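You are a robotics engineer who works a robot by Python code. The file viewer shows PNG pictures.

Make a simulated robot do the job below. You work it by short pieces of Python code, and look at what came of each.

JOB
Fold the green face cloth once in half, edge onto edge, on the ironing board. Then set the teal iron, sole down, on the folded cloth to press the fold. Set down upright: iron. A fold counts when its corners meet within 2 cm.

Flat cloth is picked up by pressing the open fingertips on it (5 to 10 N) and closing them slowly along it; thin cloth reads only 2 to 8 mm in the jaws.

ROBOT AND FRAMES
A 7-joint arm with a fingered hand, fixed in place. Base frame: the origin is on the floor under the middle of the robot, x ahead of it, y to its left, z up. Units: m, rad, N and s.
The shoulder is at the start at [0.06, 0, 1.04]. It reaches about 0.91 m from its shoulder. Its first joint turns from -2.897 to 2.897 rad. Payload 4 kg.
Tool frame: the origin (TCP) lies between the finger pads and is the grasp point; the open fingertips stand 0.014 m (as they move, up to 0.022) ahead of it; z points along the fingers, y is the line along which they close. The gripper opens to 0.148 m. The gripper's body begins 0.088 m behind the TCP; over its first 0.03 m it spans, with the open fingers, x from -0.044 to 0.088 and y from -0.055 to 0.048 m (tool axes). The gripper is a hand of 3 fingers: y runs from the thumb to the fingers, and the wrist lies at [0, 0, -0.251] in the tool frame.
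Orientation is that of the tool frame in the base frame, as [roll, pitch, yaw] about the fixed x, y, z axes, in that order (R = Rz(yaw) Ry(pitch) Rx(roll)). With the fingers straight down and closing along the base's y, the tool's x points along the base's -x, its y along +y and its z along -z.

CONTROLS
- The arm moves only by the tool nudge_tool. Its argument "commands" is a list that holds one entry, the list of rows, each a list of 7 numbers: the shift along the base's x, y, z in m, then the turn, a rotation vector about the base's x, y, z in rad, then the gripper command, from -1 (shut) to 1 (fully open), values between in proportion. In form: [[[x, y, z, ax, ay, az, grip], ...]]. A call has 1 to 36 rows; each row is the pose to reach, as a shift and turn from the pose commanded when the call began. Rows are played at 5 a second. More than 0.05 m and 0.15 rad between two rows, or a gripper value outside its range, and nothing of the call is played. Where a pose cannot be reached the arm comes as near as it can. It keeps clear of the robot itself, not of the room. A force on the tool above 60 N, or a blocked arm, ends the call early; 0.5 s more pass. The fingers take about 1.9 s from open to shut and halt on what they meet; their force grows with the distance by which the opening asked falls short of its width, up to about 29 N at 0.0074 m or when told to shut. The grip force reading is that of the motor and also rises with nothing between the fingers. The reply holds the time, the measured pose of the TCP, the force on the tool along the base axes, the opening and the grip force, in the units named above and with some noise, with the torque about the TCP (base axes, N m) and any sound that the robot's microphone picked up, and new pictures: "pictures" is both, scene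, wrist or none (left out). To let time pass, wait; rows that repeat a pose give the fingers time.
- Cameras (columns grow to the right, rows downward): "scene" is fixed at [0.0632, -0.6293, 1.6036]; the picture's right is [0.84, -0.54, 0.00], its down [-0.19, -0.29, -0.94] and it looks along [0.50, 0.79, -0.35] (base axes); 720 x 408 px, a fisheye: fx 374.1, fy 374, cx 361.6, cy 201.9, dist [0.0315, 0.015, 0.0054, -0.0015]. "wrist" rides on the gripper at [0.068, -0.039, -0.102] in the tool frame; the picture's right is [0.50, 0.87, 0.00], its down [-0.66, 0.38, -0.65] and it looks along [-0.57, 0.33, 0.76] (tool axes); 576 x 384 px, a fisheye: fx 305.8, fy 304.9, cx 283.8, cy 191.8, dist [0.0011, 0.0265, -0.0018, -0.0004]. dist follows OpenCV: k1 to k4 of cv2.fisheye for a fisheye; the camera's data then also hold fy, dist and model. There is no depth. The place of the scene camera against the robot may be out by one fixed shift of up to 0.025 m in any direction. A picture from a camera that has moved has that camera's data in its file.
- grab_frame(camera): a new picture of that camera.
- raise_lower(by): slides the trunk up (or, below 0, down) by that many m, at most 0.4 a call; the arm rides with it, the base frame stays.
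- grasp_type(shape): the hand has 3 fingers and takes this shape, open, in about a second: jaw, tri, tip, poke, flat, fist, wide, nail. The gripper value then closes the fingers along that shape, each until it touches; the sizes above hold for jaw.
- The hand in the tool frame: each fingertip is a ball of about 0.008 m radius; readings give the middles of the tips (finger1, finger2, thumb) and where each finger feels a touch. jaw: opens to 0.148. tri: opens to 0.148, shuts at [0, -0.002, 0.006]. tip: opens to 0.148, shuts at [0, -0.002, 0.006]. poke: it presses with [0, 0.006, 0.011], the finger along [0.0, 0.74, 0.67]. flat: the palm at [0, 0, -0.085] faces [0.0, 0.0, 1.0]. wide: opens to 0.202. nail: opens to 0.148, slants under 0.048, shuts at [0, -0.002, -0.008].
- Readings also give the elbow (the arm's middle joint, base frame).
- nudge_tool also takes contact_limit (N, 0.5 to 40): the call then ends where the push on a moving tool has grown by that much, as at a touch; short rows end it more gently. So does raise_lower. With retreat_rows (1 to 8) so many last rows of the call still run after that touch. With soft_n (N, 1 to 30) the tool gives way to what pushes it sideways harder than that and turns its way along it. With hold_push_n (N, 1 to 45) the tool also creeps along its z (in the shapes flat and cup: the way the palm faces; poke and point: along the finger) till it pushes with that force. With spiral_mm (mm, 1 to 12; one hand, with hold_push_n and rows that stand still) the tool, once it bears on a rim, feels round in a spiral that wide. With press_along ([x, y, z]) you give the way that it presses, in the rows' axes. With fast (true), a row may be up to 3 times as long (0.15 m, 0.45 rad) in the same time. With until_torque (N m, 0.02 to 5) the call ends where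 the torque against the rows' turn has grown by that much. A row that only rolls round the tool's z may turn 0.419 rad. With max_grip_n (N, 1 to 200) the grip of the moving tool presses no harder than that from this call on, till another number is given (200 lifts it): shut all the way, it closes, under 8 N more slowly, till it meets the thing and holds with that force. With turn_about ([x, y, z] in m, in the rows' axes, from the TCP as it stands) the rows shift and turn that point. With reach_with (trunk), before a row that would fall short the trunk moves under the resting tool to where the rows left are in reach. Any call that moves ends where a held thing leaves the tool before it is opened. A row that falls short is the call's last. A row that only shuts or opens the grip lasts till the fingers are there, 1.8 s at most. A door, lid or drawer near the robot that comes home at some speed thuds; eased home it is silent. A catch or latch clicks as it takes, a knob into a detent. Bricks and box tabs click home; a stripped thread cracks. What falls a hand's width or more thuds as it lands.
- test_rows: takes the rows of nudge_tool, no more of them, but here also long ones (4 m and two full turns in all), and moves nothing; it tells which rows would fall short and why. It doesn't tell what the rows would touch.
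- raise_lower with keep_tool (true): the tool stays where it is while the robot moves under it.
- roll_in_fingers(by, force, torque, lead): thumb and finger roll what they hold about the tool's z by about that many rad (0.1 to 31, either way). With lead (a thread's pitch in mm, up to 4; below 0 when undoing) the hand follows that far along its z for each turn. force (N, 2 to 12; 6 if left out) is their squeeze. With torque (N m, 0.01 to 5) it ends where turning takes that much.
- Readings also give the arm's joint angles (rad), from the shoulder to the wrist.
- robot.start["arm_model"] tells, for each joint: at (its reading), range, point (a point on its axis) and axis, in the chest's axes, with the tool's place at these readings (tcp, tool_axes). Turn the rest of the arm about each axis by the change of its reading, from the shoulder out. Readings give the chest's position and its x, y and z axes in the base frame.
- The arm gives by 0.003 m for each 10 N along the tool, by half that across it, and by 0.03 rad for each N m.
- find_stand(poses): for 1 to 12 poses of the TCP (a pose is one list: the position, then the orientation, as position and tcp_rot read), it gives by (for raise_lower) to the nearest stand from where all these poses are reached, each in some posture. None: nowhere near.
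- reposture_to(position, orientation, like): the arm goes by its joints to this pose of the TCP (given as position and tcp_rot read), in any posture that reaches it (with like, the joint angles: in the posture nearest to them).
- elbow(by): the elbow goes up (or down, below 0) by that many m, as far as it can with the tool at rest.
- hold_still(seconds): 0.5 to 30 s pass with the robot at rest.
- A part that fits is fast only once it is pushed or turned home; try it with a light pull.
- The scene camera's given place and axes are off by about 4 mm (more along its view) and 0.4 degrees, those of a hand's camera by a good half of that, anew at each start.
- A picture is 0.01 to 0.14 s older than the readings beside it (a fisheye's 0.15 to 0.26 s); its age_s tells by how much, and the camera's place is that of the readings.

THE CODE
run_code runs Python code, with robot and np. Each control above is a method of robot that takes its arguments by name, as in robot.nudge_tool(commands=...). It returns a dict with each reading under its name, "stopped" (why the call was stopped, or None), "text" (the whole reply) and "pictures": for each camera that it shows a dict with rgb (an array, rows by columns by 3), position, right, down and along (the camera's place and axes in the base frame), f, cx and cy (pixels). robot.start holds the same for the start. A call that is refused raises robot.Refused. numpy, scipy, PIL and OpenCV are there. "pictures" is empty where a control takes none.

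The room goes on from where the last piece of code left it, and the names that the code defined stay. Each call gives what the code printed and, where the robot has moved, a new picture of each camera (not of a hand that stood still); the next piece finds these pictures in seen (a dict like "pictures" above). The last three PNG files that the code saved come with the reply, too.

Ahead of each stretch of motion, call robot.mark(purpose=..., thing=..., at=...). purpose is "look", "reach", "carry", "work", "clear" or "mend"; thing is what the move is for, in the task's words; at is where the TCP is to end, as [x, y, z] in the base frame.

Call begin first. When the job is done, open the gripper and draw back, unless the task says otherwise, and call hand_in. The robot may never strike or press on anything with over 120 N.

Request:
begin()

```text
The code runs in /workdir/runs/start0.
time: 0.0
position: [0.357, 0.2775, 1.1107]
tcp_rot: [-3.141, 0.001, -3.14]
force: [0.0, 0.7, -0.2]
torque: [0.0, 0.0, 0.0]
gripper_width: 0.148
grasp_force: 0.1
shape: jaw
fingertips: [[0.0714, 0.0413, 0.0058], [-0.0711, 0.0402, 0.0058], [0.0006, -0.0818, 0.0063]]
joint angles: [-0.833, 0.138, -0.091, 1.567, 0.012, 1.436, -0.831]
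elbow: [0.1184, 0.0625, 1.3698]
trunk travel left (down, up): [-0.475, 0.115]
chest position: [0.0006, 0.0007, 1.0401]
chest axes: [[1.0, -0.0002, 0.0], [0.0002, 1.0, -0.0001], [0.0, 0.0001, 1.0]]
at 0 s; pictures: scene, wrist
```

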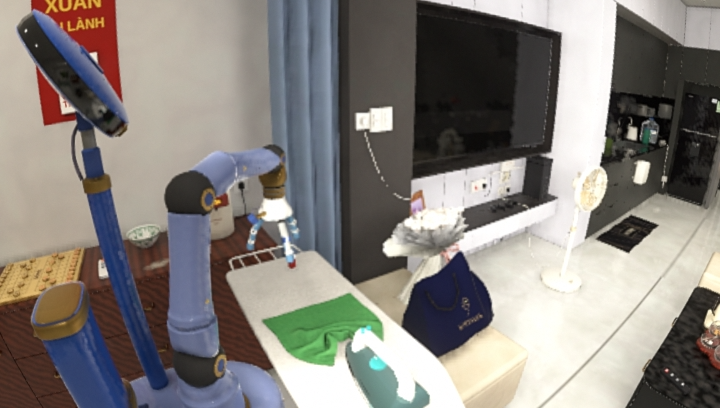

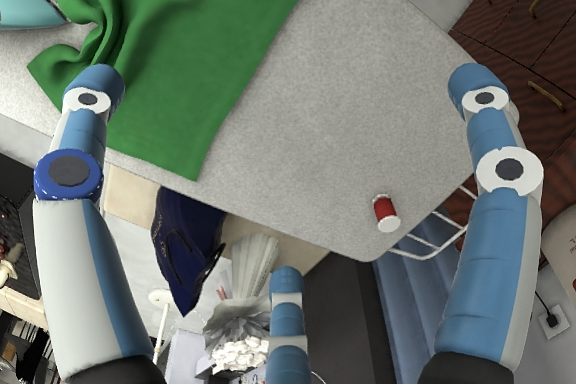

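```python
import numpy as np, cv2
from PIL import Image
S=robot.start
for k,v in S.items():
    if k!='pictures': print(k, v)
for c,p in S['pictures'].items():
    print(c,{k:v for k,v in p.items() if k!='rgb'})
sc=S['pictures']['scene']['rgb']; wr=S['pictures']['wrist']['rgb']
Image.fromarray(sc[230:408,210:480]).resize((1350,890),Image.LANCZOS).save('sc0.png')
Image.fromarray(wr).resize((1440,960),Image.LANCZOS).save('wr0.png')
```

```text
stopped None
text time: 0.0
position: [0.357, 0.2775, 1.1107]
tcp_rot: [-3.141, 0.001, -3.14]
force: [0.0, 0.7, -0.2]
torque: [0.0, 0.0, 0.0]
gripper_width: 0.148
grasp_force: 0.1
shape: jaw
fingertips: [[0.0714, 0.0413, 0.0058], [-0.0711, 0.0402, 0.0058], [0.0006, -0.0818, 0.0063]]
joint angles: [-0.833, 0.138, -0.091, 1.567, 0.012, 1.436, -0.831]
elbow: [0.1184, 0.0625, 1.3698]
trunk travel left (down, up): [-0.475, 0.115]
chest position: [0.0006, 0.0007, 1.0401]
chest axes: [[1.0, -0.0002, 0.0], [0.0002, 1.0, -0.0001], [0.0, 0.0001, 1.0]]
time 0.0
position [0.357, 0.2775, 1.1107]
tcp_rot [-3.141, 0.001, -3.14]
force [0.0, 0.7, -0.2]
torque [0.0, 0.0, 0.0]
gripper_width 0.148
grasp_force 0.1
shape jaw
fingertips [[0.0714, 0.0413, 0.0058], [-0.0711, 0.0402, 0.0058], [0.0006, -0.0818, 0.0063]]
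joint angles [-0.833, 0.138, -0.091, 1.567, 0.012, 1.436, -0.831]
elbow [0.1184, 0.0625, 1.3698]
trunk travel left (down, up) [-0.475, 0.115]
chest position [0.0006, 0.0007, 1.0401]
chest axes [[1.0, -0.0002, 0.0], [0.0002, 1.0, -0.0001], [0.0, 0.0001, 1.0]]
arm_model {'at': [-0.83182, 0.13823, -0.09041, 1.56678, 0.01257, 1.4371, -0.83008], 'range': [[-2.86234, 2.86234], [-1.46608, 2.05949], [-2.56563, 2.56563], [0.03491, 2.56563], [-2.86234, 2.86234], [-2.00713, 2.00713], [-3.00197, 3.00197]], 'point': [[0.06, -0.0001, -0.1617], [0.06, -0.0001, 0.0002], [0.0694, 0.0101, 0.1002], [0.1179, 0.0585, 0.3286], [0.1969, 0.1313, 0.351], [0.3578, 0.2784, 0.3217], [0.3578, 0.2784, 0.2517]], 'axis': [[0.0, 0.0001, -1.0], [-0.7392, 0.6735, 0.0001], [0.0928, 0.1017, 0.9905], [-0.6759, 0.7369, -0.0124], [0.7315, 0.6687, -0.1332], [-0.6747, 0.7381, 0.0001], [0.0001, 0.0002, -1.0]], 'slides': [False, False, False, False, False, False, False], 'tcp': [0.3578, 0.2784, 0.071], 'tool_axes': [[-1.0, 0.0, -0.0001], [0.0, 1.0, 0.0002], [0.0001, 0.0002, -1.0]]}
scene {'position': array([ 0.0632, -0.6293,  1.6036]), 'right': array([ 0.8439, -0.5365,  0.    ]), 'down': array([-0.1872, -0.2944, -0.9372]), 'along': array([ 0.5028,  0.7909, -0.3488]), 'f': 374.1, 'cx': 361.6, 'cy': 201.9, 'fy': 374.0, 'dist': array([ 0.0315,  0.015 ,  0.0054, -0.0015]), 'model': 'fisheye', 'age_s': 0.183}
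wrist {'position': array([0.2886, 0.2391, 1.212 ]), 'right': array([-0.4988,  0.8668, -0.0019]), 'down': array([0.6548, 0.3782, 0.6543]), 'along': array([ 0.5679,  0.3251, -0.7562]), 'f': 305.8, 'cx': 283.8, 'cy': 191.8, 'fy': 304.9, 'dist': array([ 0.0011,  0.0265, -0.0018, -0.0004]), 'model': 'fisheye', 'age_s': 0.201}
at 0 s; pictures: sc0.png, wr0.png
```

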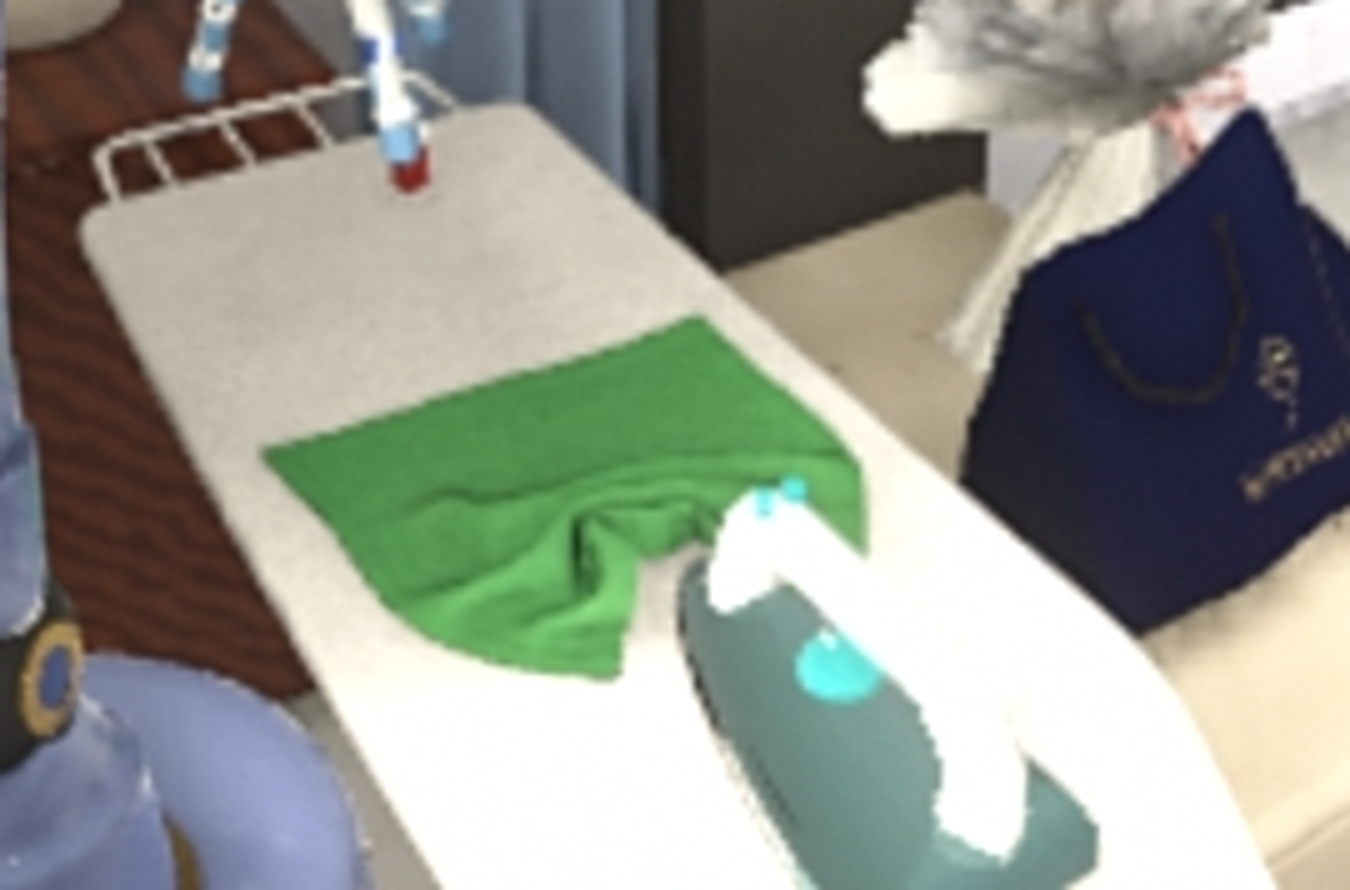

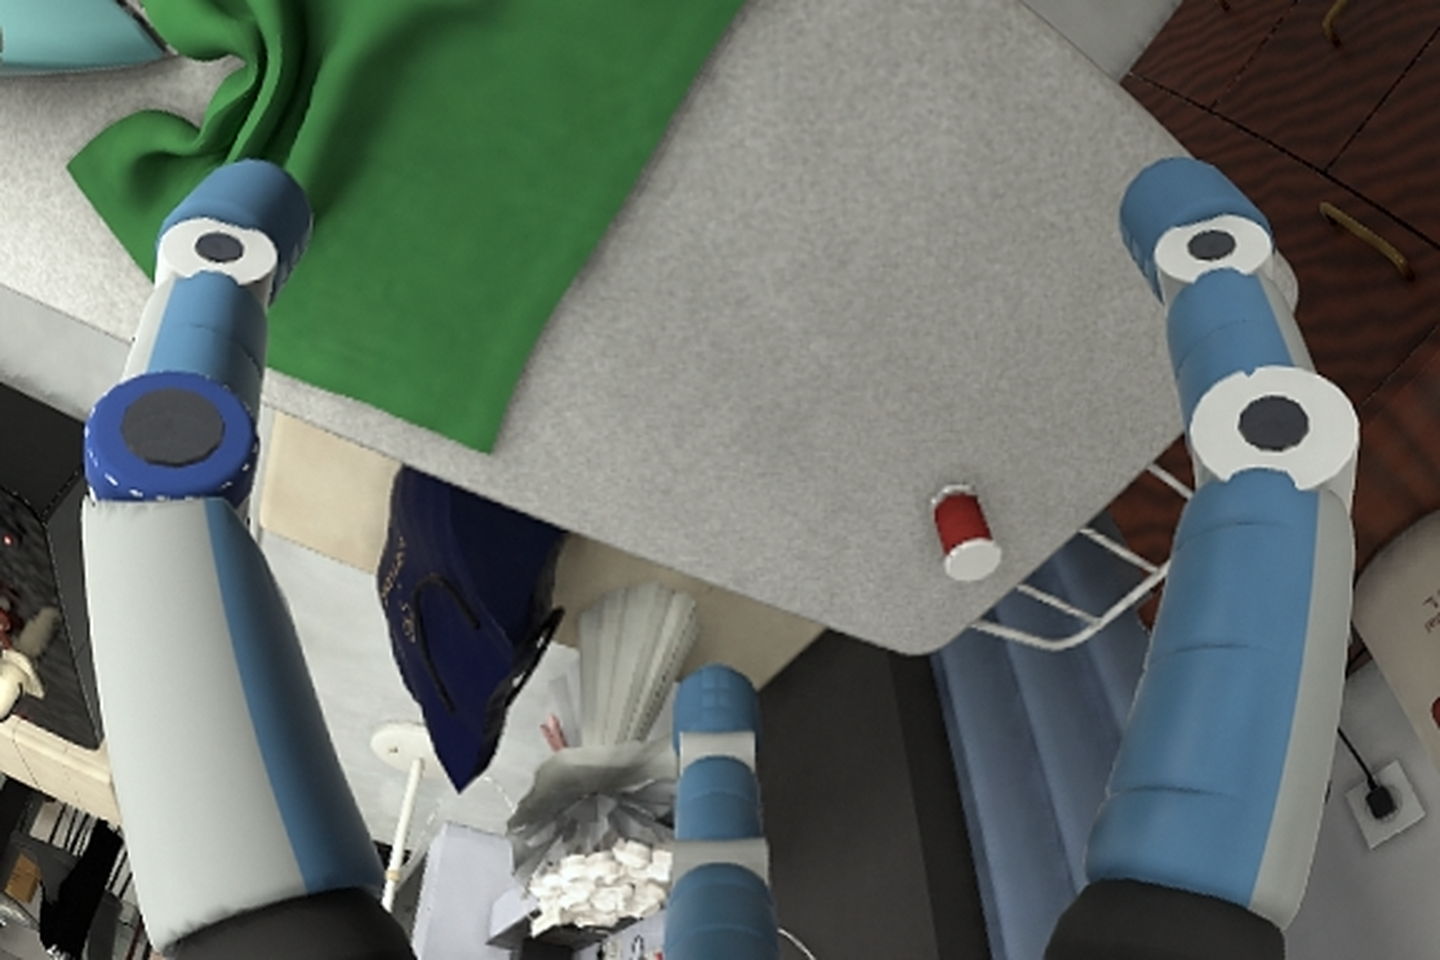

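```python
from scipy.spatial.transform import Rotation as Rot
def KD(p):
    return np.array([[p['f'],0,p['cx']],[0,p.get('fy',p['f']),p['cy']],[0,0,1.]]),np.array(p['dist'],float).reshape(4,1)
def ray(p,u,v):
    K,D=KD(p)
    x=(u-K[0,2])/K[0,0]; y=(v-K[1,2])/K[1,1]; rd=np.hypot(x,y)
    th=rd; k=D.ravel()
    for i in range(20):
        f=th*(1+k[0]*th**2+k[1]*th**4+k[2]*th**6+k[3]*th**8)-rd
        df=1+3*k[0]*th**2+5*k[1]*th**4+7*k[2]*th**6+9*k[3]*th**8
        th-=f/df
    s=np.sin(th)/max(rd,1e-9)
    d=x*s*np.array(p['right'])+y*s*np.array(p['down'])+np.cos(th)*np.array(p['along'])
    return np.array(p['position'],float),d/np.linalg.norm(d)
def onz(p,u,v,z):
    o,d=ray(p,u,v); return o+d*(z-o[2])/d[2]
def proj(p,P):
    P=np.atleast_2d(P)-np.array(p['position']); K,D=KD(p); k=D.ravel()
    x=P@np.array(p['right']); y=P@np.array(p['down']); z=P@np.array(p['along'])
    r=np.hypot(x,y); th=np.arctan2(r,z)
    rd=th*(1+k[0]*th**2+k[1]*th**4+k[2]*th**6+k[3]*th**8)
    s=rd/np.maximum(r,1e-9)
    return np.stack([K[0,2]+K[0,0]*x*s,K[1,2]+K[1,1]*y*s],1)
def tri(*obs):
    A=np.zeros((3,3));b=np.zeros(3);rs=[]
    for p,u,v in obs:
        o,d=ray(p,u,v);M=np.eye(3)-np.outer(d,d);A+=M;b+=M@o;rs.append((o,M))
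    X=np.linalg.solve(A,b); return X,[round(float(np.linalg.norm(M@(X-o))),4) for o,M in rs]
def top(p,z,xr=(0.2,0.8),yr=(-0.45,0.65),s=1000,grid=True):
    # picture: up = +x, left = +y
    xs=np.arange(xr[1],xr[0],-1/s); ys=np.arange(yr[1],yr[0],-1/s)
    X,Y=np.meshgrid(xs,ys,indexing='ij')
    uv=proj(p,np.stack([X.ravel(),Y.ravel(),np.full(X.size,z)],1)).astype(np.float32)
    im=cv2.remap(p['rgb'],uv[:,0].reshape(X.shape),uv[:,1].reshape(X.shape),cv2.INTER_CUBIC)
    if grid:
        for x in np.arange(np.ceil(xr[0]*20)/20,xr[1],0.05):
            for y in np.arange(np.ceil(yr[0]*20)/20,yr[1],0.05):
                cv2.drawMarker(im,(int(round((yr[1]-y)*s)),int(round((xr[1]-x)*s))),(255,0,0),cv2.MARKER_CROSS,7,1)
        for x in np.arange(np.ceil(xr[0]*20)/20,xr[1],0.05):
            cv2.putText(im,'%.2f'%x,(0,int((xr[1]-x)*s)+4),0,0.4,(255,0,255),1)
        for y in np.arange(np.ceil(yr[0]*20)/20,yr[1],0.05):
            cv2.putText(im,'%.2f'%y,(int((yr[1]-y)*s)-15,12),0,0.4,(255,0,255),1)
    return im
s0=S['pictures']['scene']; w0=S['pictures']['wrist']
def sc_(x,y): return (210+(x+.5)/5-.5,230+(y+.5)/5-.5)
def w_(x,y): return ((x+.5)/2.5-.5,(y+.5)/2.5-.5)
print(tri((s0,*sc_(703,315)),(w0,*w_(491,453))))
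print(tri((s0,*sc_(409,186)),(w0,*w_(955,500))))
print(tri((s0,*sc_(868,555)),(w0,*w_(67,165))))
print(tri((s0,*sc_(525,103)),(w0,*w_(915,655))))
```

```text
(array([0.58054501, 0.26278206, 0.89371968]), [0.0074, 0.0074])
(array([0.4673392 , 0.49349883, 0.91329722]), [0.0078, 0.0078])
(array([ 0.51268621, -0.01056723,  0.91172229]), [0.0151, 0.0151])
(array([0.61590288, 0.6024722 , 0.88869245]), [0.0089, 0.0089])
at 0 s; pictures: none, as the robot has not moved
```

```python
def Rm(rpy): return Rot.from_euler('xyz',rpy).as_matrix()
def tips(r): return np.array(r['position'])+np.array(r['fingertips'])@Rm(r['tcp_rot']).T
T=tips(S); print(T); uv=proj(s0,T); print(uv)
def crop(p,u0,v0,u1,v1,k,pts=None,name='c.png'):
    im=np.array(Image.fromarray(p['rgb'][v0:v1,u0:u1]).resize(((u1-u0)*k,(v1-v0)*k),Image.BICUBIC))
    if pts is not None:
        for u,v in pts: cv2.drawMarker(im,(int((u-u0+.5)*k),int((v-v0+.5)*k)),(255,0,255),cv2.MARKER_CROSS,12,1)
    Image.fromarray(im).save(name)
crop(s0,230,190,320,280,10,uv,'c.png')
print(proj(w0,T))
Image.fromarray(top(s0,0.89)).save('t1.png');Image.fromarray(top(w0,0.89)).save('t2.png')
```

```text
[[0.28554018 0.3186828  1.10480413]
 [0.42804168 0.31780975 1.10494728]
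 [0.35653654 0.19569544 1.10444788]]
[[249.44918937 253.16877473]
 [294.78509035 242.00130223]
 [288.21568517 265.84350232]]
[[459.20219265  87.81751575]
 [281.99276672 273.57116641]
 [108.02900656  87.83040808]]
at 0 s; pictures: c.png, t1.png, t2.png
```

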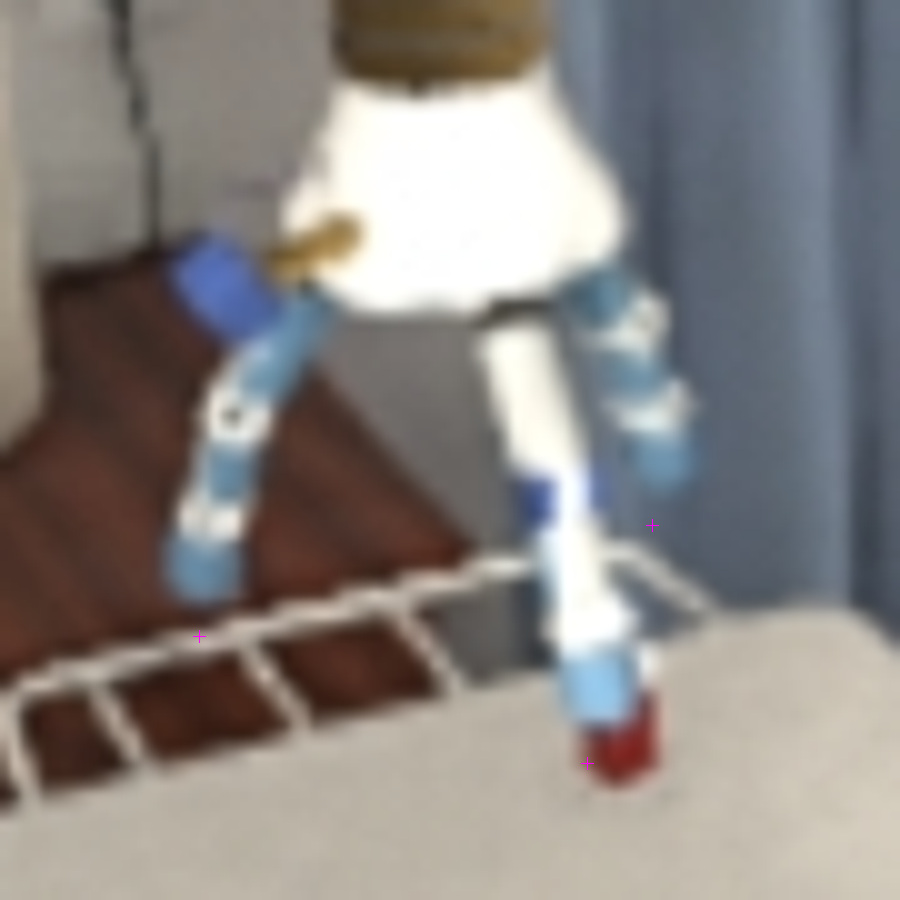

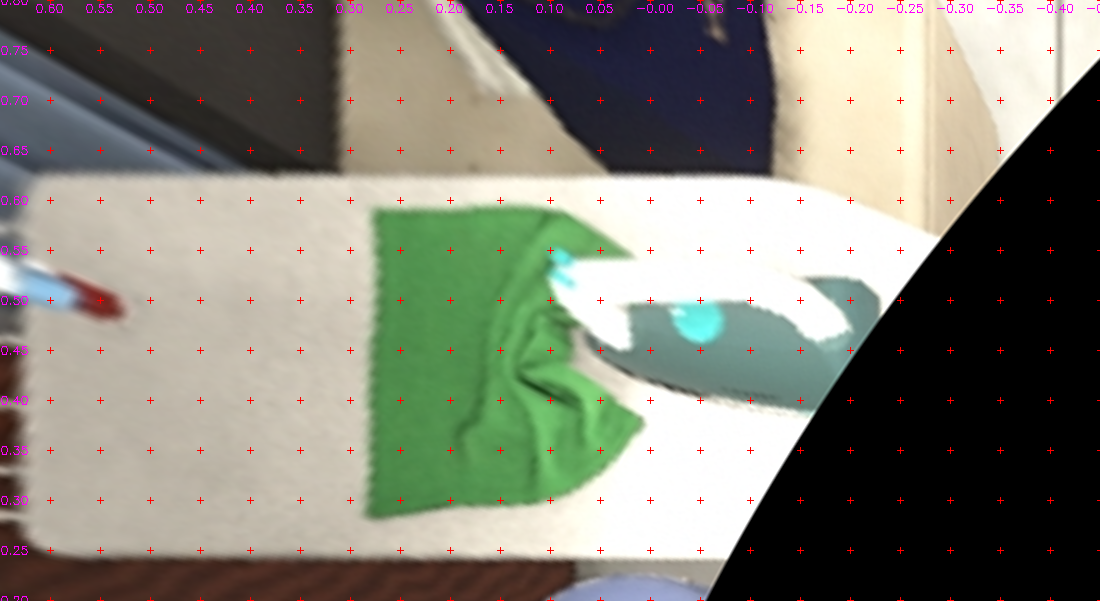

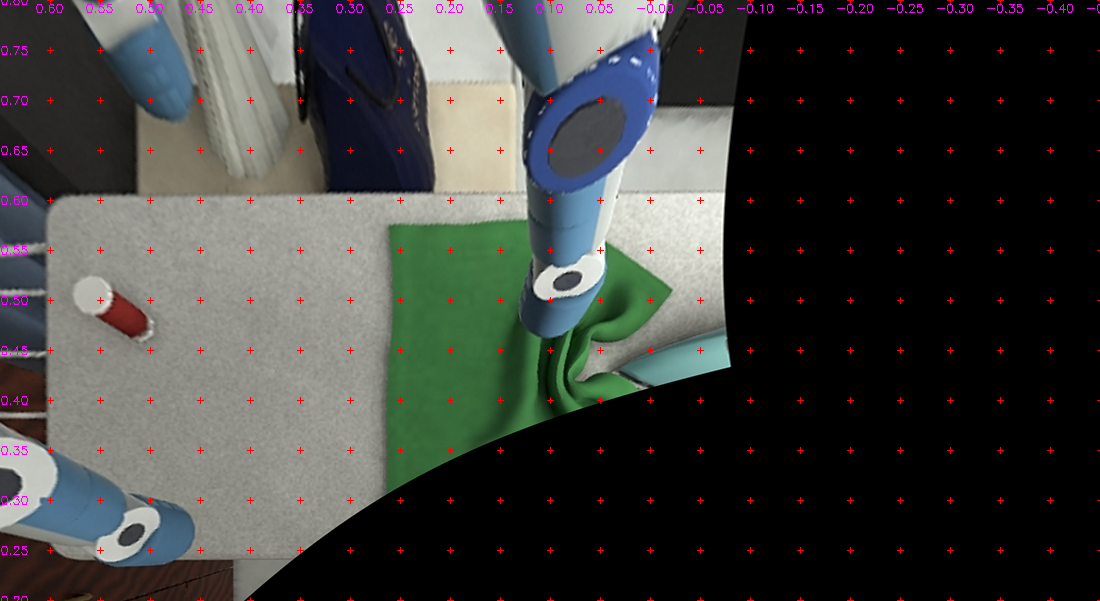

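```python
from scipy.optimize import least_squares
def c_(x,y): return (230+(x+.5)/10-.5,190+(y+.5)/10-.5)
tipuv=np.array([c_(204,576),c_(667,466),c_(600,694)])
corr=[(sc_(703,315),w_(491,453)),(sc_(410,186),w_(954,500)),(sc_(527,104),w_(918,655))]
def shifted(p,s,r=(0,0,0)):
    q=dict(p); q['position']=np.array(p['position'])+s
    R=Rot.from_rotvec(r).as_matrix()
    for k in('right','down','along'): q[k]=R@np.array(p[k])
    return q
def res(x):
    q=shifted(s0,x[:3],x[4:7]); out=list((proj(q,T)-tipuv).ravel())
    for a,b in corr:
        P=onz(w0,*b,x[3]); out+=list(proj(q,P)[0]-a)
    return out+list(x[:3]/0.02)+list(x[4:7]/0.005)
f=least_squares(res,[0,0,0,0.89,0,0,0]); print(f.x,np.round(f.fun,1))
SH=f.x[:3];SR=f.x[4:7];ZB=f.x[3]
s0c=shifted(s0,SH,SR)
Image.fromarray(top(s0c,ZB,yr=(-0.35,0.4),xr=(0.2,0.7),s=1800)).save('t1.png');Image.fromarray(top(w0,ZB,yr=(-0.35,0.4),xr=(0.2,0.7),s=1800)).save('t2.png')
crop(s0,330,310,450,408,10)
```

```text
[-3.77329561e-03 -4.01852099e-03 -1.64002717e-02  8.79992907e-01
 -1.56901390e-04  4.06350010e-04  2.95323344e-03] [ 0.7 -0.2 -0.2 -0.  -0.1  0.3  0.6 -0.1  0.   0.7 -1.3 -0.7 -0.2 -0.2
 -0.8 -0.   0.1  0.6]
at 0 s; pictures: t1.png, t2.png, c.png
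```

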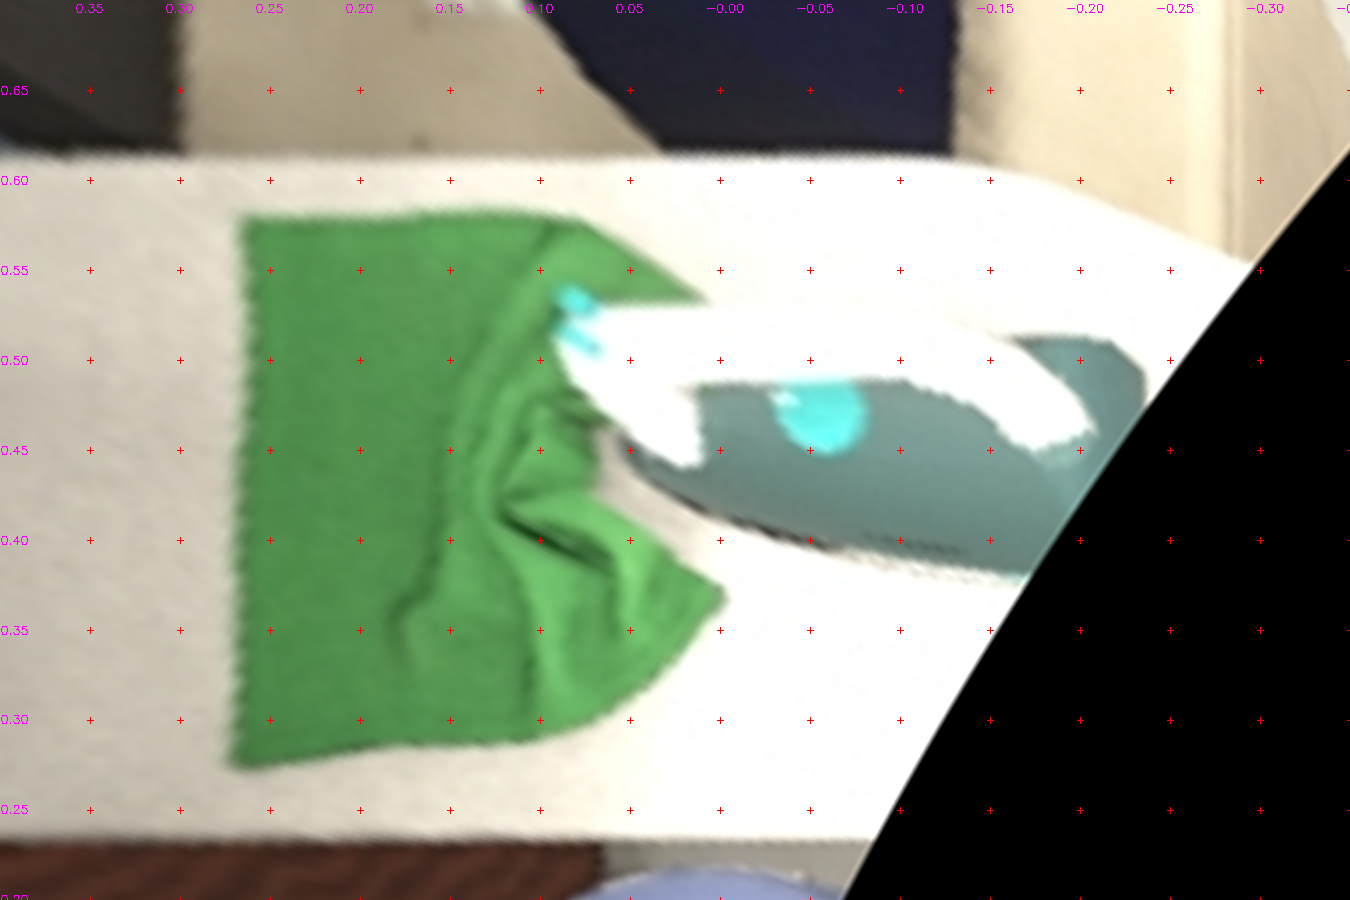

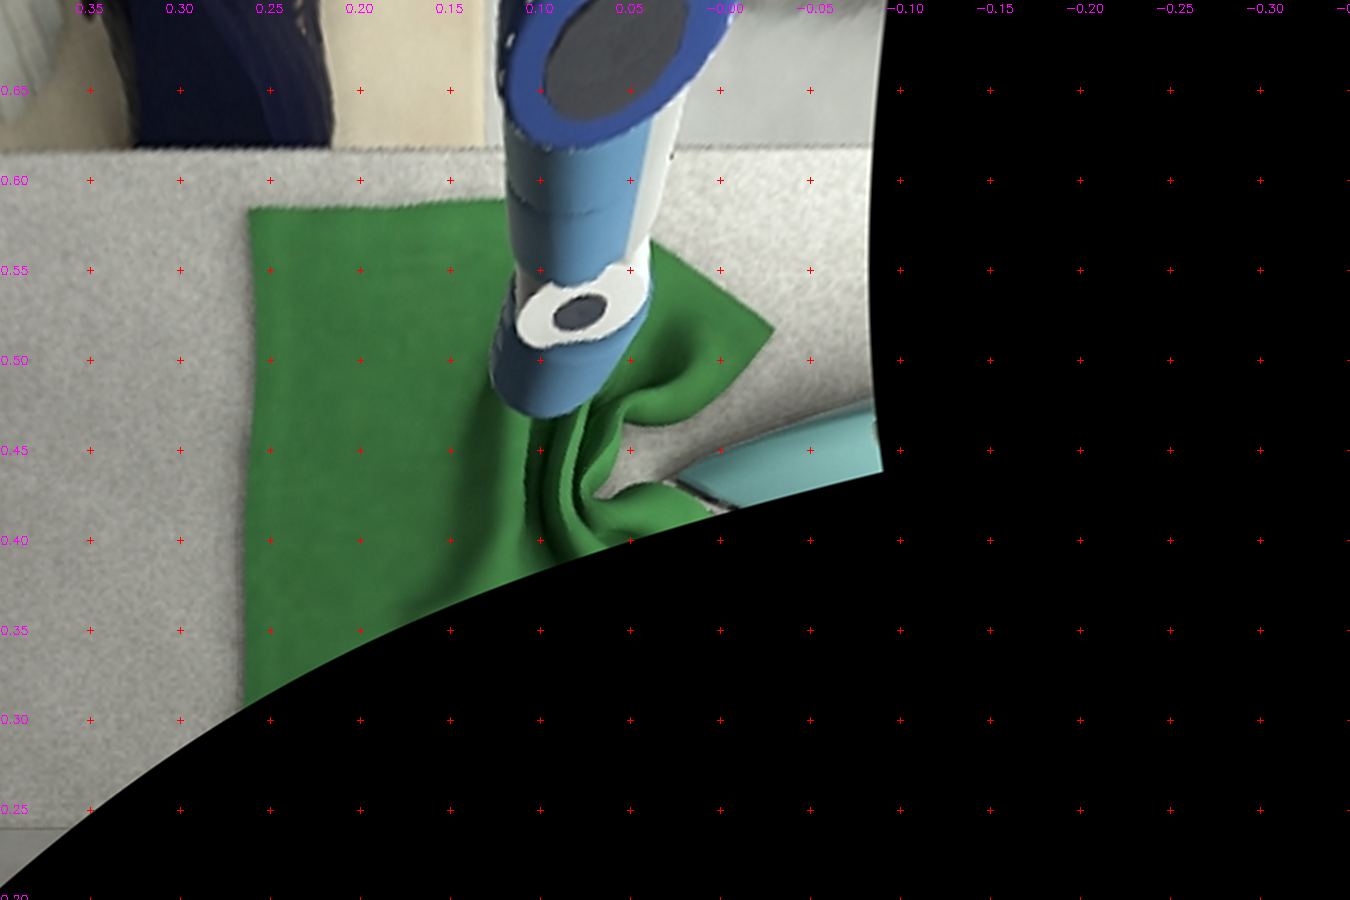

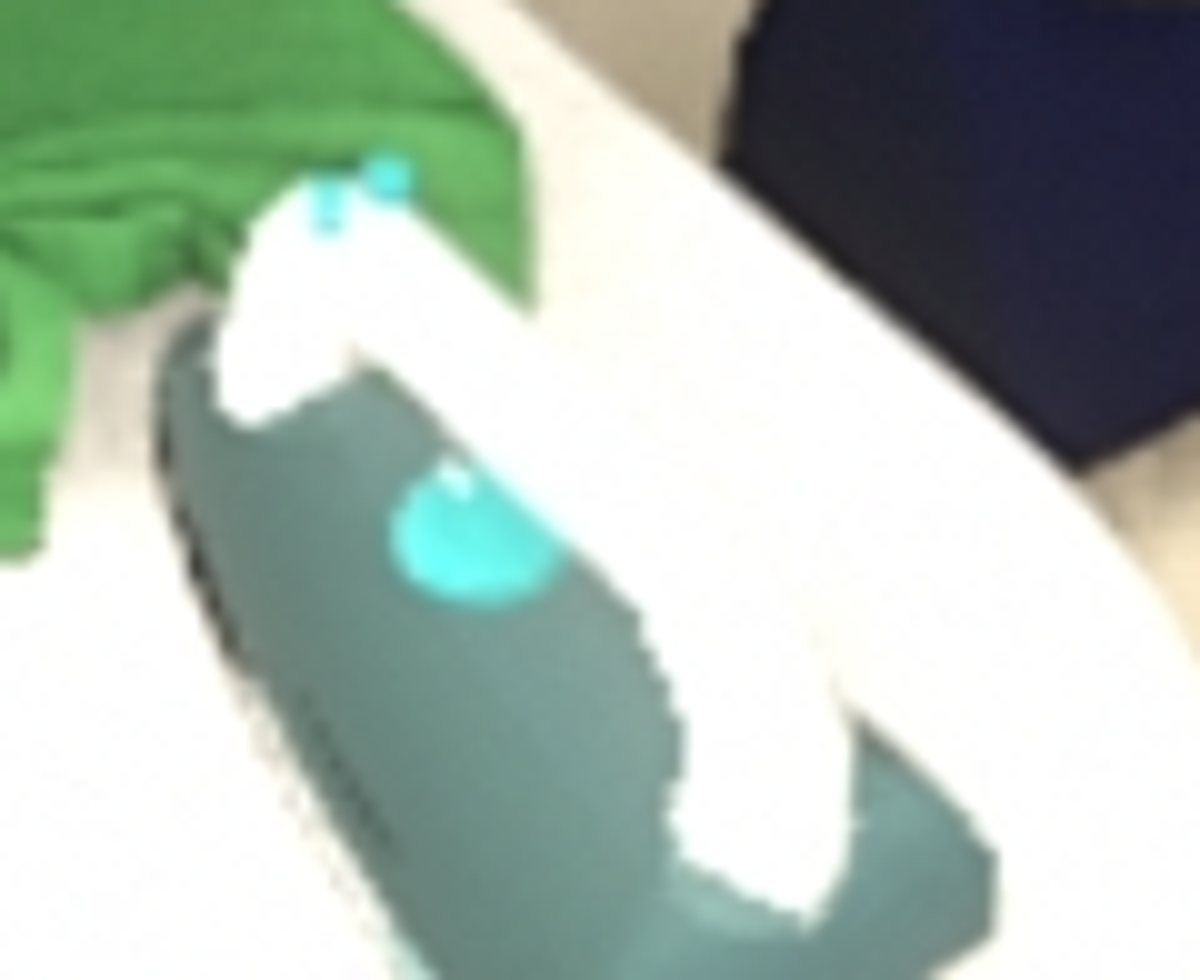

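```python
import time
last=S
R0=Rm([np.pi,0,np.pi])
def G(w): return float(np.clip(2*w/0.148-1,-1,1))
def brief(r):
    print({k:r.get(k) for k in('time','stopped','position','tcp_rot','force','torque','gripper_width','grasp_force')})
def mkrows(poses,base=None):
    b=base or last
    p0=np.array(b['position']);Rb=Rm(b['tcp_rot'])
    return [[*map(float,np.array(p)-p0),*map(float,Rot.from_matrix(R@Rb.T).as_rotvec()),float(g)] for p,R,g in poses]
def play(poses,**kw):
    global last
    kw.setdefault('pictures','both')
    last=robot.nudge_tool(commands=[mkrows(poses)],**kw); brief(last); return last
def ease(n): 
    t=np.arange(1,n+1)/n; return 0.5-0.5*np.cos(np.pi*t)
def bez(P,t):
    P=[np.array(p,float) for p in P]
    while len(P)>1: P=[a*(1-t)+b*t for a,b in zip(P[:-1],P[1:])]
    return P[0]
def slerp(Ra,Rb,t): return Rot.from_rotvec(Rot.from_matrix(Rb@Ra.T).as_rotvec()*t).as_matrix()@Ra
def curve(ctrl,n,R1=None,g0=None,g1=None):
    Ra=Rm(last['tcp_rot']); R1=Ra if R1 is None else R1
    P=[last['position']]+list(ctrl)
    return [(bez(P,t),slerp(Ra,R1,t),g0+(g1-g0)*t) for t in ease(n)]
def SC(p): return shifted(p,SH,SR)
robot.mark(purpose='reach',thing='green face cloth',at=[0.429,0.2375,0.90])
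r=play(curve([[0.429,0.2375,1.03],[0.429,0.2375,0.935]],9,R0,1,G(0.05)))
print(r['text'])
w1=r['pictures']['wrist']; s1=r['pictures']['scene']
Image.fromarray(top(w1,ZB,yr=(-0.05,0.6),xr=(0.2,0.7),s=1800)).save('t2.png')
Image.fromarray(w1['rgb']).resize((1440,960),Image.LANCZOS).save('wr.png')
```

```text
{'time': 2.3, 'stopped': None, 'position': [0.43, 0.2381, 0.9344], 'tcp_rot': [-3.141, 0.001, -3.14], 'force': [0.4, -0.2, -0.7], 'torque': [-0.01, -0.03, 0.02], 'gripper_width': 0.0508, 'grasp_force': 8.1}
time: 2.3
position: [0.43, 0.2381, 0.9344]
tcp_rot: [-3.141, 0.001, -3.14]
force: [0.4, -0.2, -0.7]
torque: [-0.01, -0.03, 0.02]
gripper_width: 0.0508
grasp_force: 8.1
shape: jaw
fingertips: [[0.0229, 0.013, 0.0039], [-0.021, 0.0127, 0.0041], [0.0006, -0.0334, 0.0047]]
joint angles: [-0.672, 0.367, -0.122, 1.819, 0.052, 0.96, -1.042]
elbow: [0.186, 0.0933, 1.3418]
joints allow a turn about the tool's z of: [4.887, -2.094]
trunk travel left (down, up): [-0.475, 0.115]
chest position: [0.0006, 0.0007, 1.0401]
chest axes: [[1.0, 0.0, 0.0], [0.0, 1.0, -0.0001], [0.0, 0.0001, 1.0]]
at 2 s; pictures: scene, wrist, t2.png, wr.png
```

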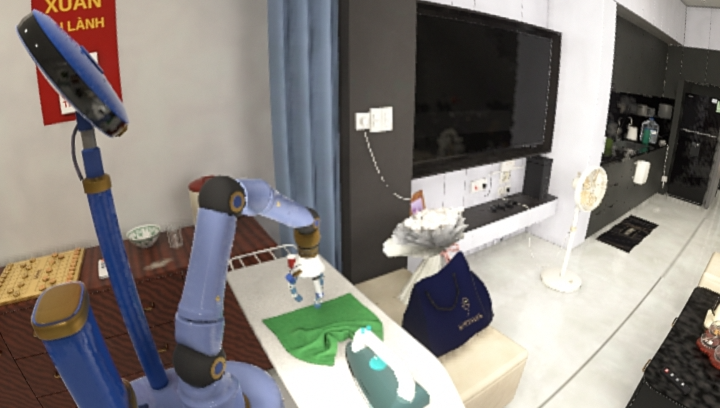

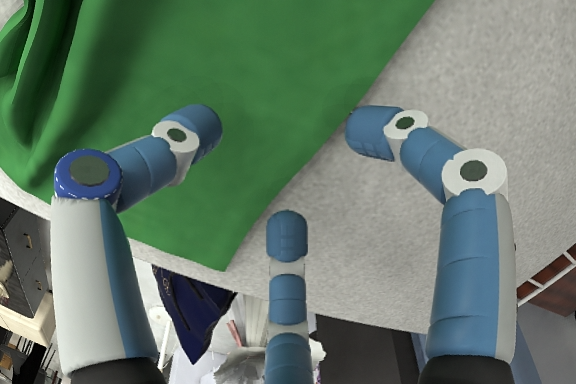

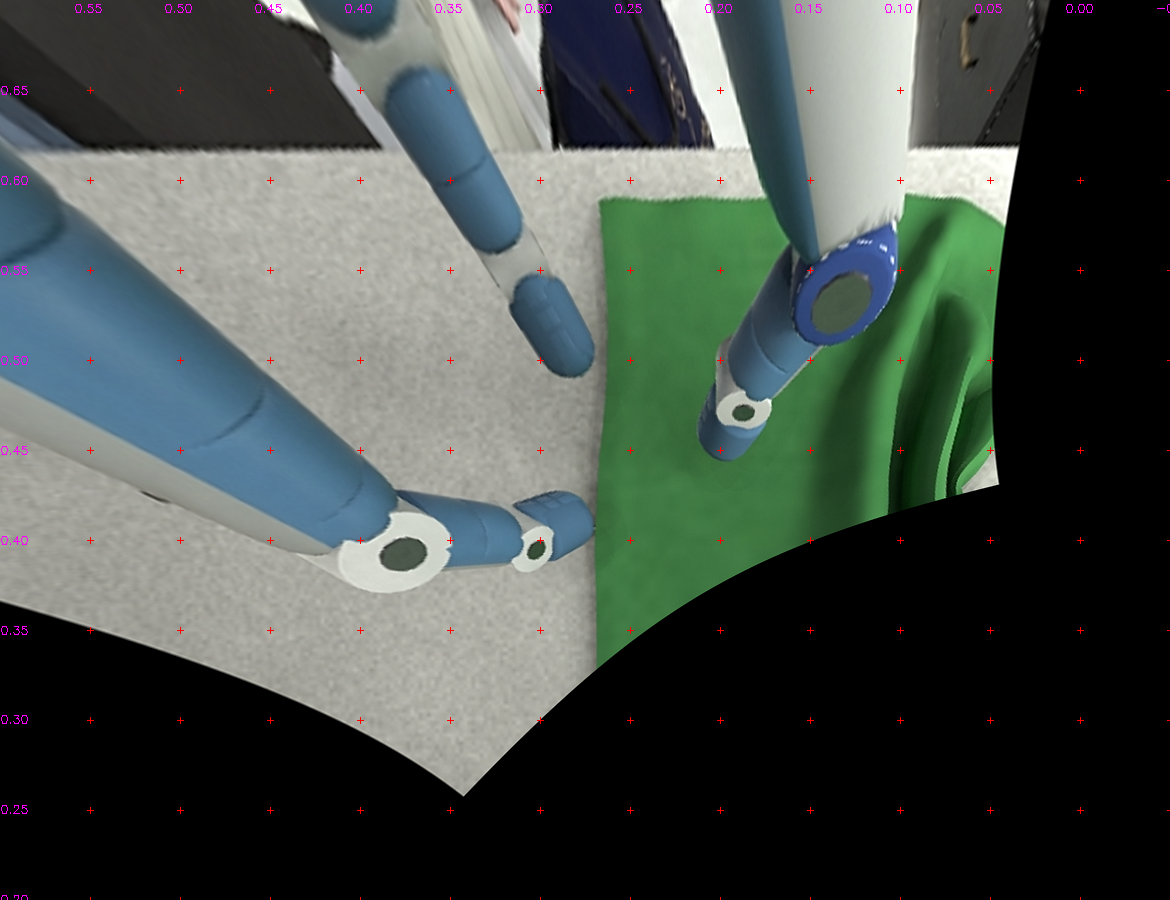

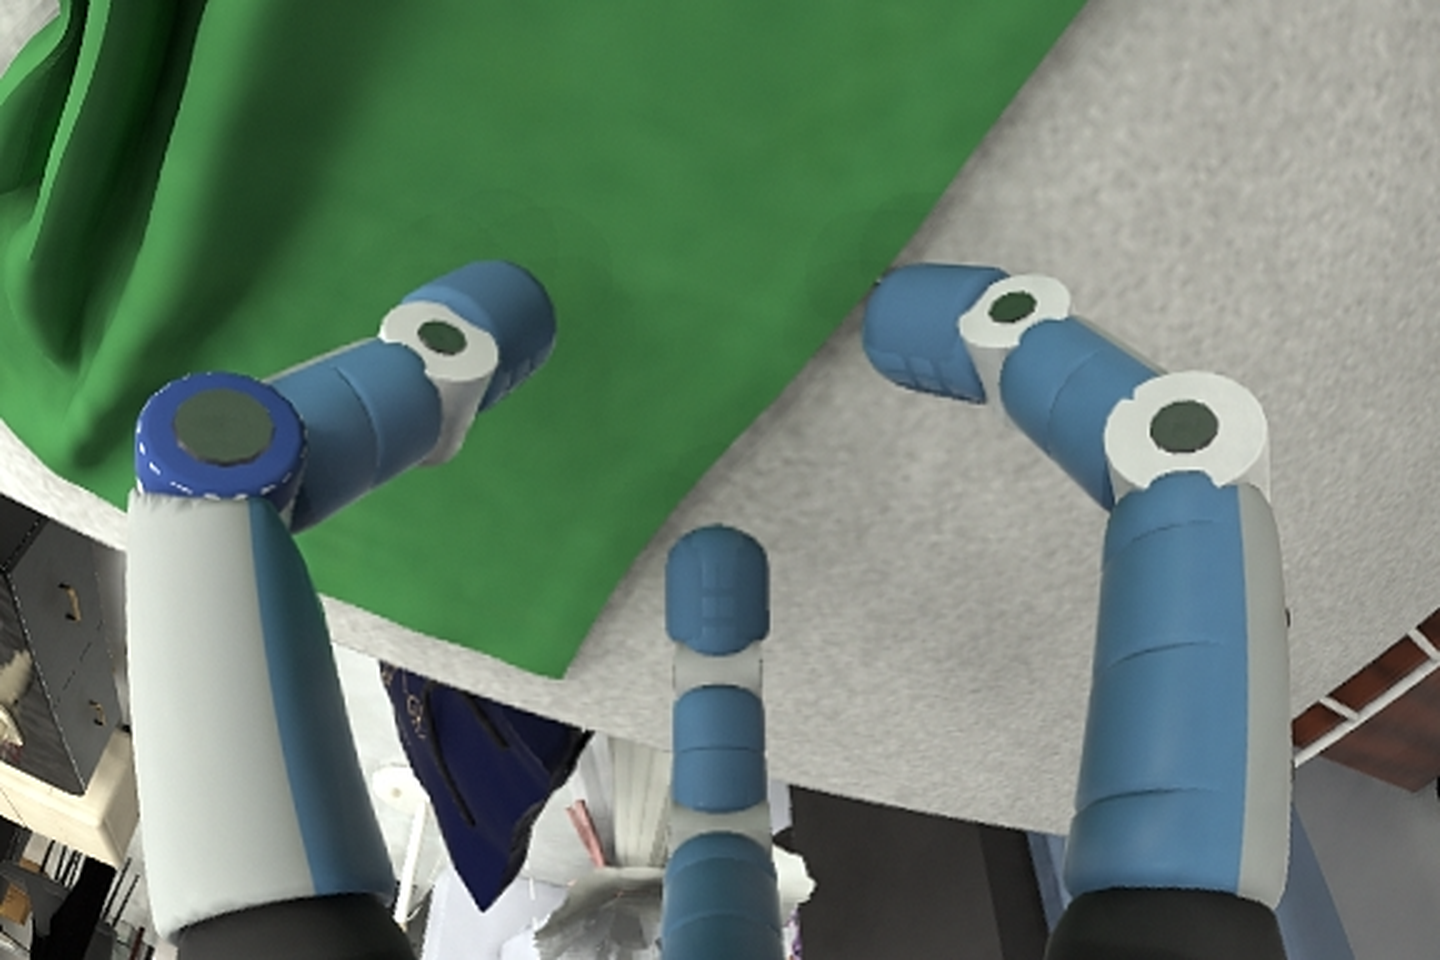

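```python
g=G(0.05)
r=play([([0.429,0.240,z],R0,g) for z in (0.922,0.911,0.905,0.900,0.896,0.892,0.888)],contact_limit=4,pictures='none')
print(r['text'])
```

```text
{'time': 4.8, 'stopped': "stopped in row 7: the force on the tool changed by as much as was asked; the commanded pose now lies on the row's line, as far along as the tool got", 'position': [0.4296, 0.241, 0.8971], 'tcp_rot': [-3.141, 0.001, -3.14], 'force': [0.1, 0.6, 2.4], 'torque': [0.03, 0.03, 0.02], 'gripper_width': 0.0513, 'grasp_force': 0.0}
time: 4.8
position: [0.4296, 0.241, 0.8971]
tcp_rot: [-3.141, 0.001, -3.14]
force: [0.1, 0.6, 2.4]
torque: [0.03, 0.03, 0.02]
gripper_width: 0.0513
grasp_force: 0.0
shape: jaw
fingertips: [[0.0279, 0.0161, 0.0059], [-0.0284, 0.0177, 0.0053], [-0.0002, -0.0334, 0.006]]
joint angles: [-0.665, 0.428, -0.108, 1.859, 0.059, 0.859, -1.044]
elbow: [0.1996, 0.1055, 1.3292]
joints allow a turn about the tool's z of: [4.887, -2.793]
trunk travel left (down, up): [-0.475, 0.115]
chest position: [0.0006, 0.0007, 1.0401]
chest axes: [[1.0, 0.0, 0.0], [0.0, 1.0, -0.0001], [0.0, 0.0001, 1.0]]
stopped in row 7: the force on the tool changed by as much as was asked; the commanded pose now lies on the row's line, as far along as the tool got
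at 5 s; pictures: scene, wrist
```

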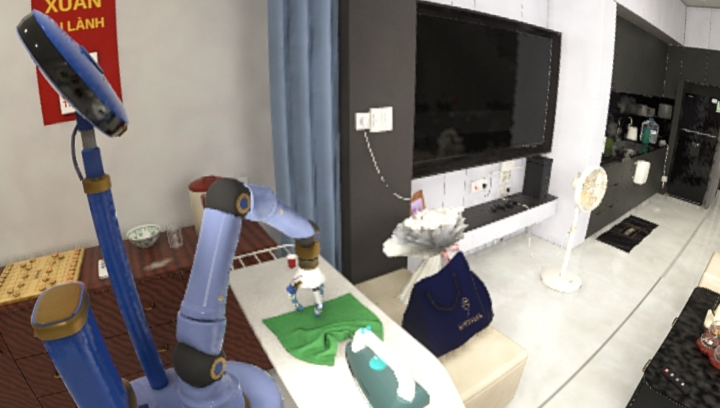

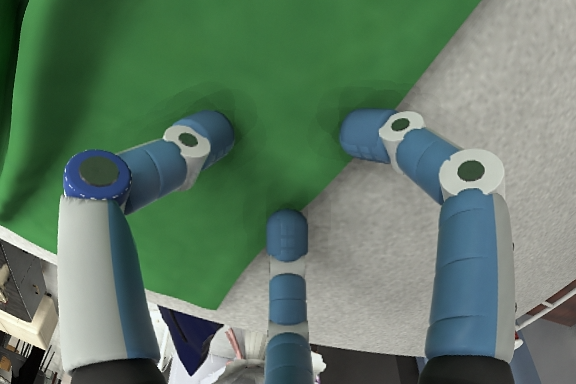

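```python
def pinch(w0_,n=8,push=7):
    global last
    rows=[[0,0,0,0,0,0,G(w0_)]]*3+[[0,0,0,0,0,0,G(w0_*(1-(i+1)/n))] for i in range(n)]+[[0,0,0,0,0,0,-1]]
    last=robot.nudge_tool(commands=[rows],hold_push_n=push,pictures='both'); print(last['text']); return last
robot.mark(purpose='reach',thing='green face cloth',at=[0.429,0.24,0.896])
r=pinch(0.05)
Image.fromarray(r['pictures']['wrist']['rgb']).resize((1152,768),Image.LANCZOS).save('wr.png')
```

```text
time: 9.8
position: [0.4297, 0.2398, 0.8935]
tcp_rot: [-3.139, 0.002, -3.14]
force: [-1.0, -1.5, 7.0]
mean force: [0.01, -0.26, 6.01]
torque: [-0.03, -0.01, 0.01]
gripper_width: 0.0205
grasp_force: 29.1
shape: jaw
fingertips: [[0.0092, 0.004, 0.0019], [-0.0083, 0.0049, 0.0009], [-0.0005, -0.0109, 0.002]]
joint angles: [-0.663, 0.433, -0.106, 1.866, 0.058, 0.846, -1.04]
elbow: [0.1978, 0.1017, 1.3289]
joints allow a turn about the tool's z of: [4.887, -2.793]
trunk travel left (down, up): [-0.475, 0.115]
chest position: [0.0003, 0.0004, 1.0401]
chest axes: [[1.0, 0.0, 0.0003], [0.0, 1.0, 0.0002], [-0.0003, -0.0002, 1.0]]
at 10 s; pictures: scene, wrist, wr.png
```

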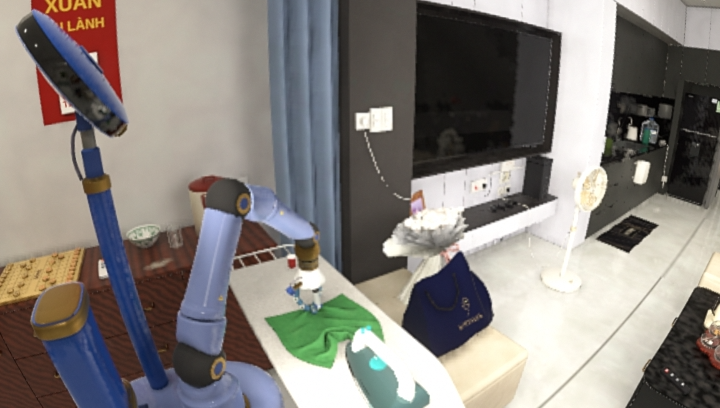

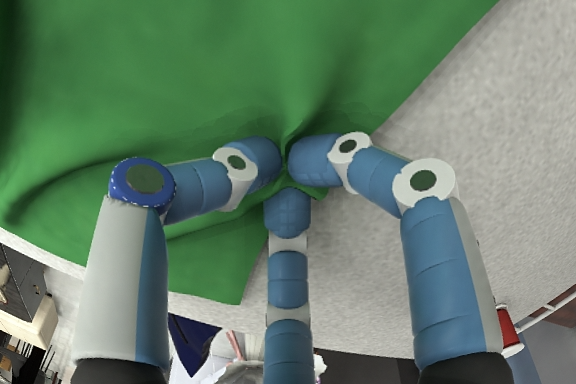

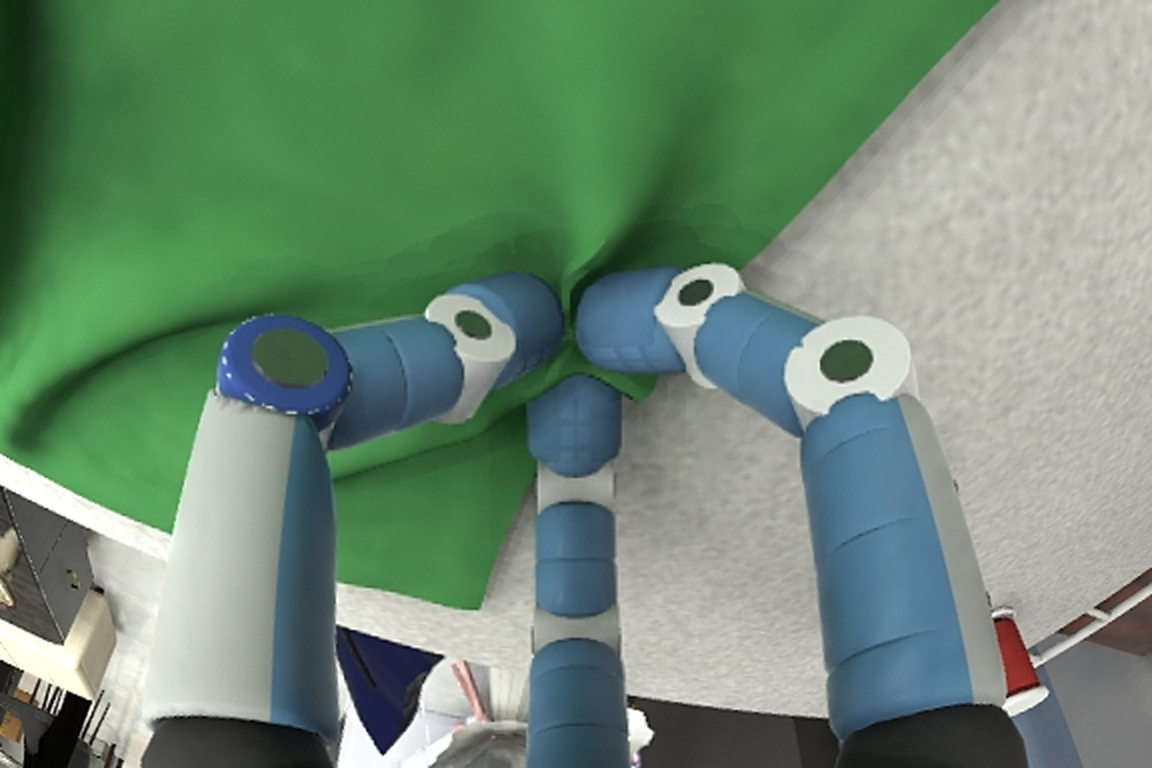

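```python
robot.mark(purpose='work',thing='green face cloth',at=[0.43,0.395,0.908])
r=play(curve([[0.43,0.24,0.915],[0.43,0.30,0.908],[0.43,0.395,0.908]],14,R0,-1,-1))
def show(r,yr=(-0.1,0.55),xr=(0.2,0.68),z=0.884):
    P=r['pictures'] if 'pictures' in r else r
    Image.fromarray(top(SC(P['scene']),z,yr=yr,xr=xr,s=1800)).save('t1.png')
    Image.fromarray(top(P['wrist'],z,yr=yr,xr=xr,s=1800)).save('t2.png')
    crop(P['scene'],230,240,410,380,7)
show(r)
```

```text
{'time': 13.1, 'stopped': None, 'position': [0.4302, 0.3958, 0.905], 'tcp_rot': [3.134, -0.004, 3.139], 'force': [0.3, 0.6, 0.0], 'torque': [-0.03, -0.02, -0.02], 'gripper_width': 0.0201, 'grasp_force': 28.9}
at 13 s; pictures: scene, wrist, t1.png, t2.png, c.png
```

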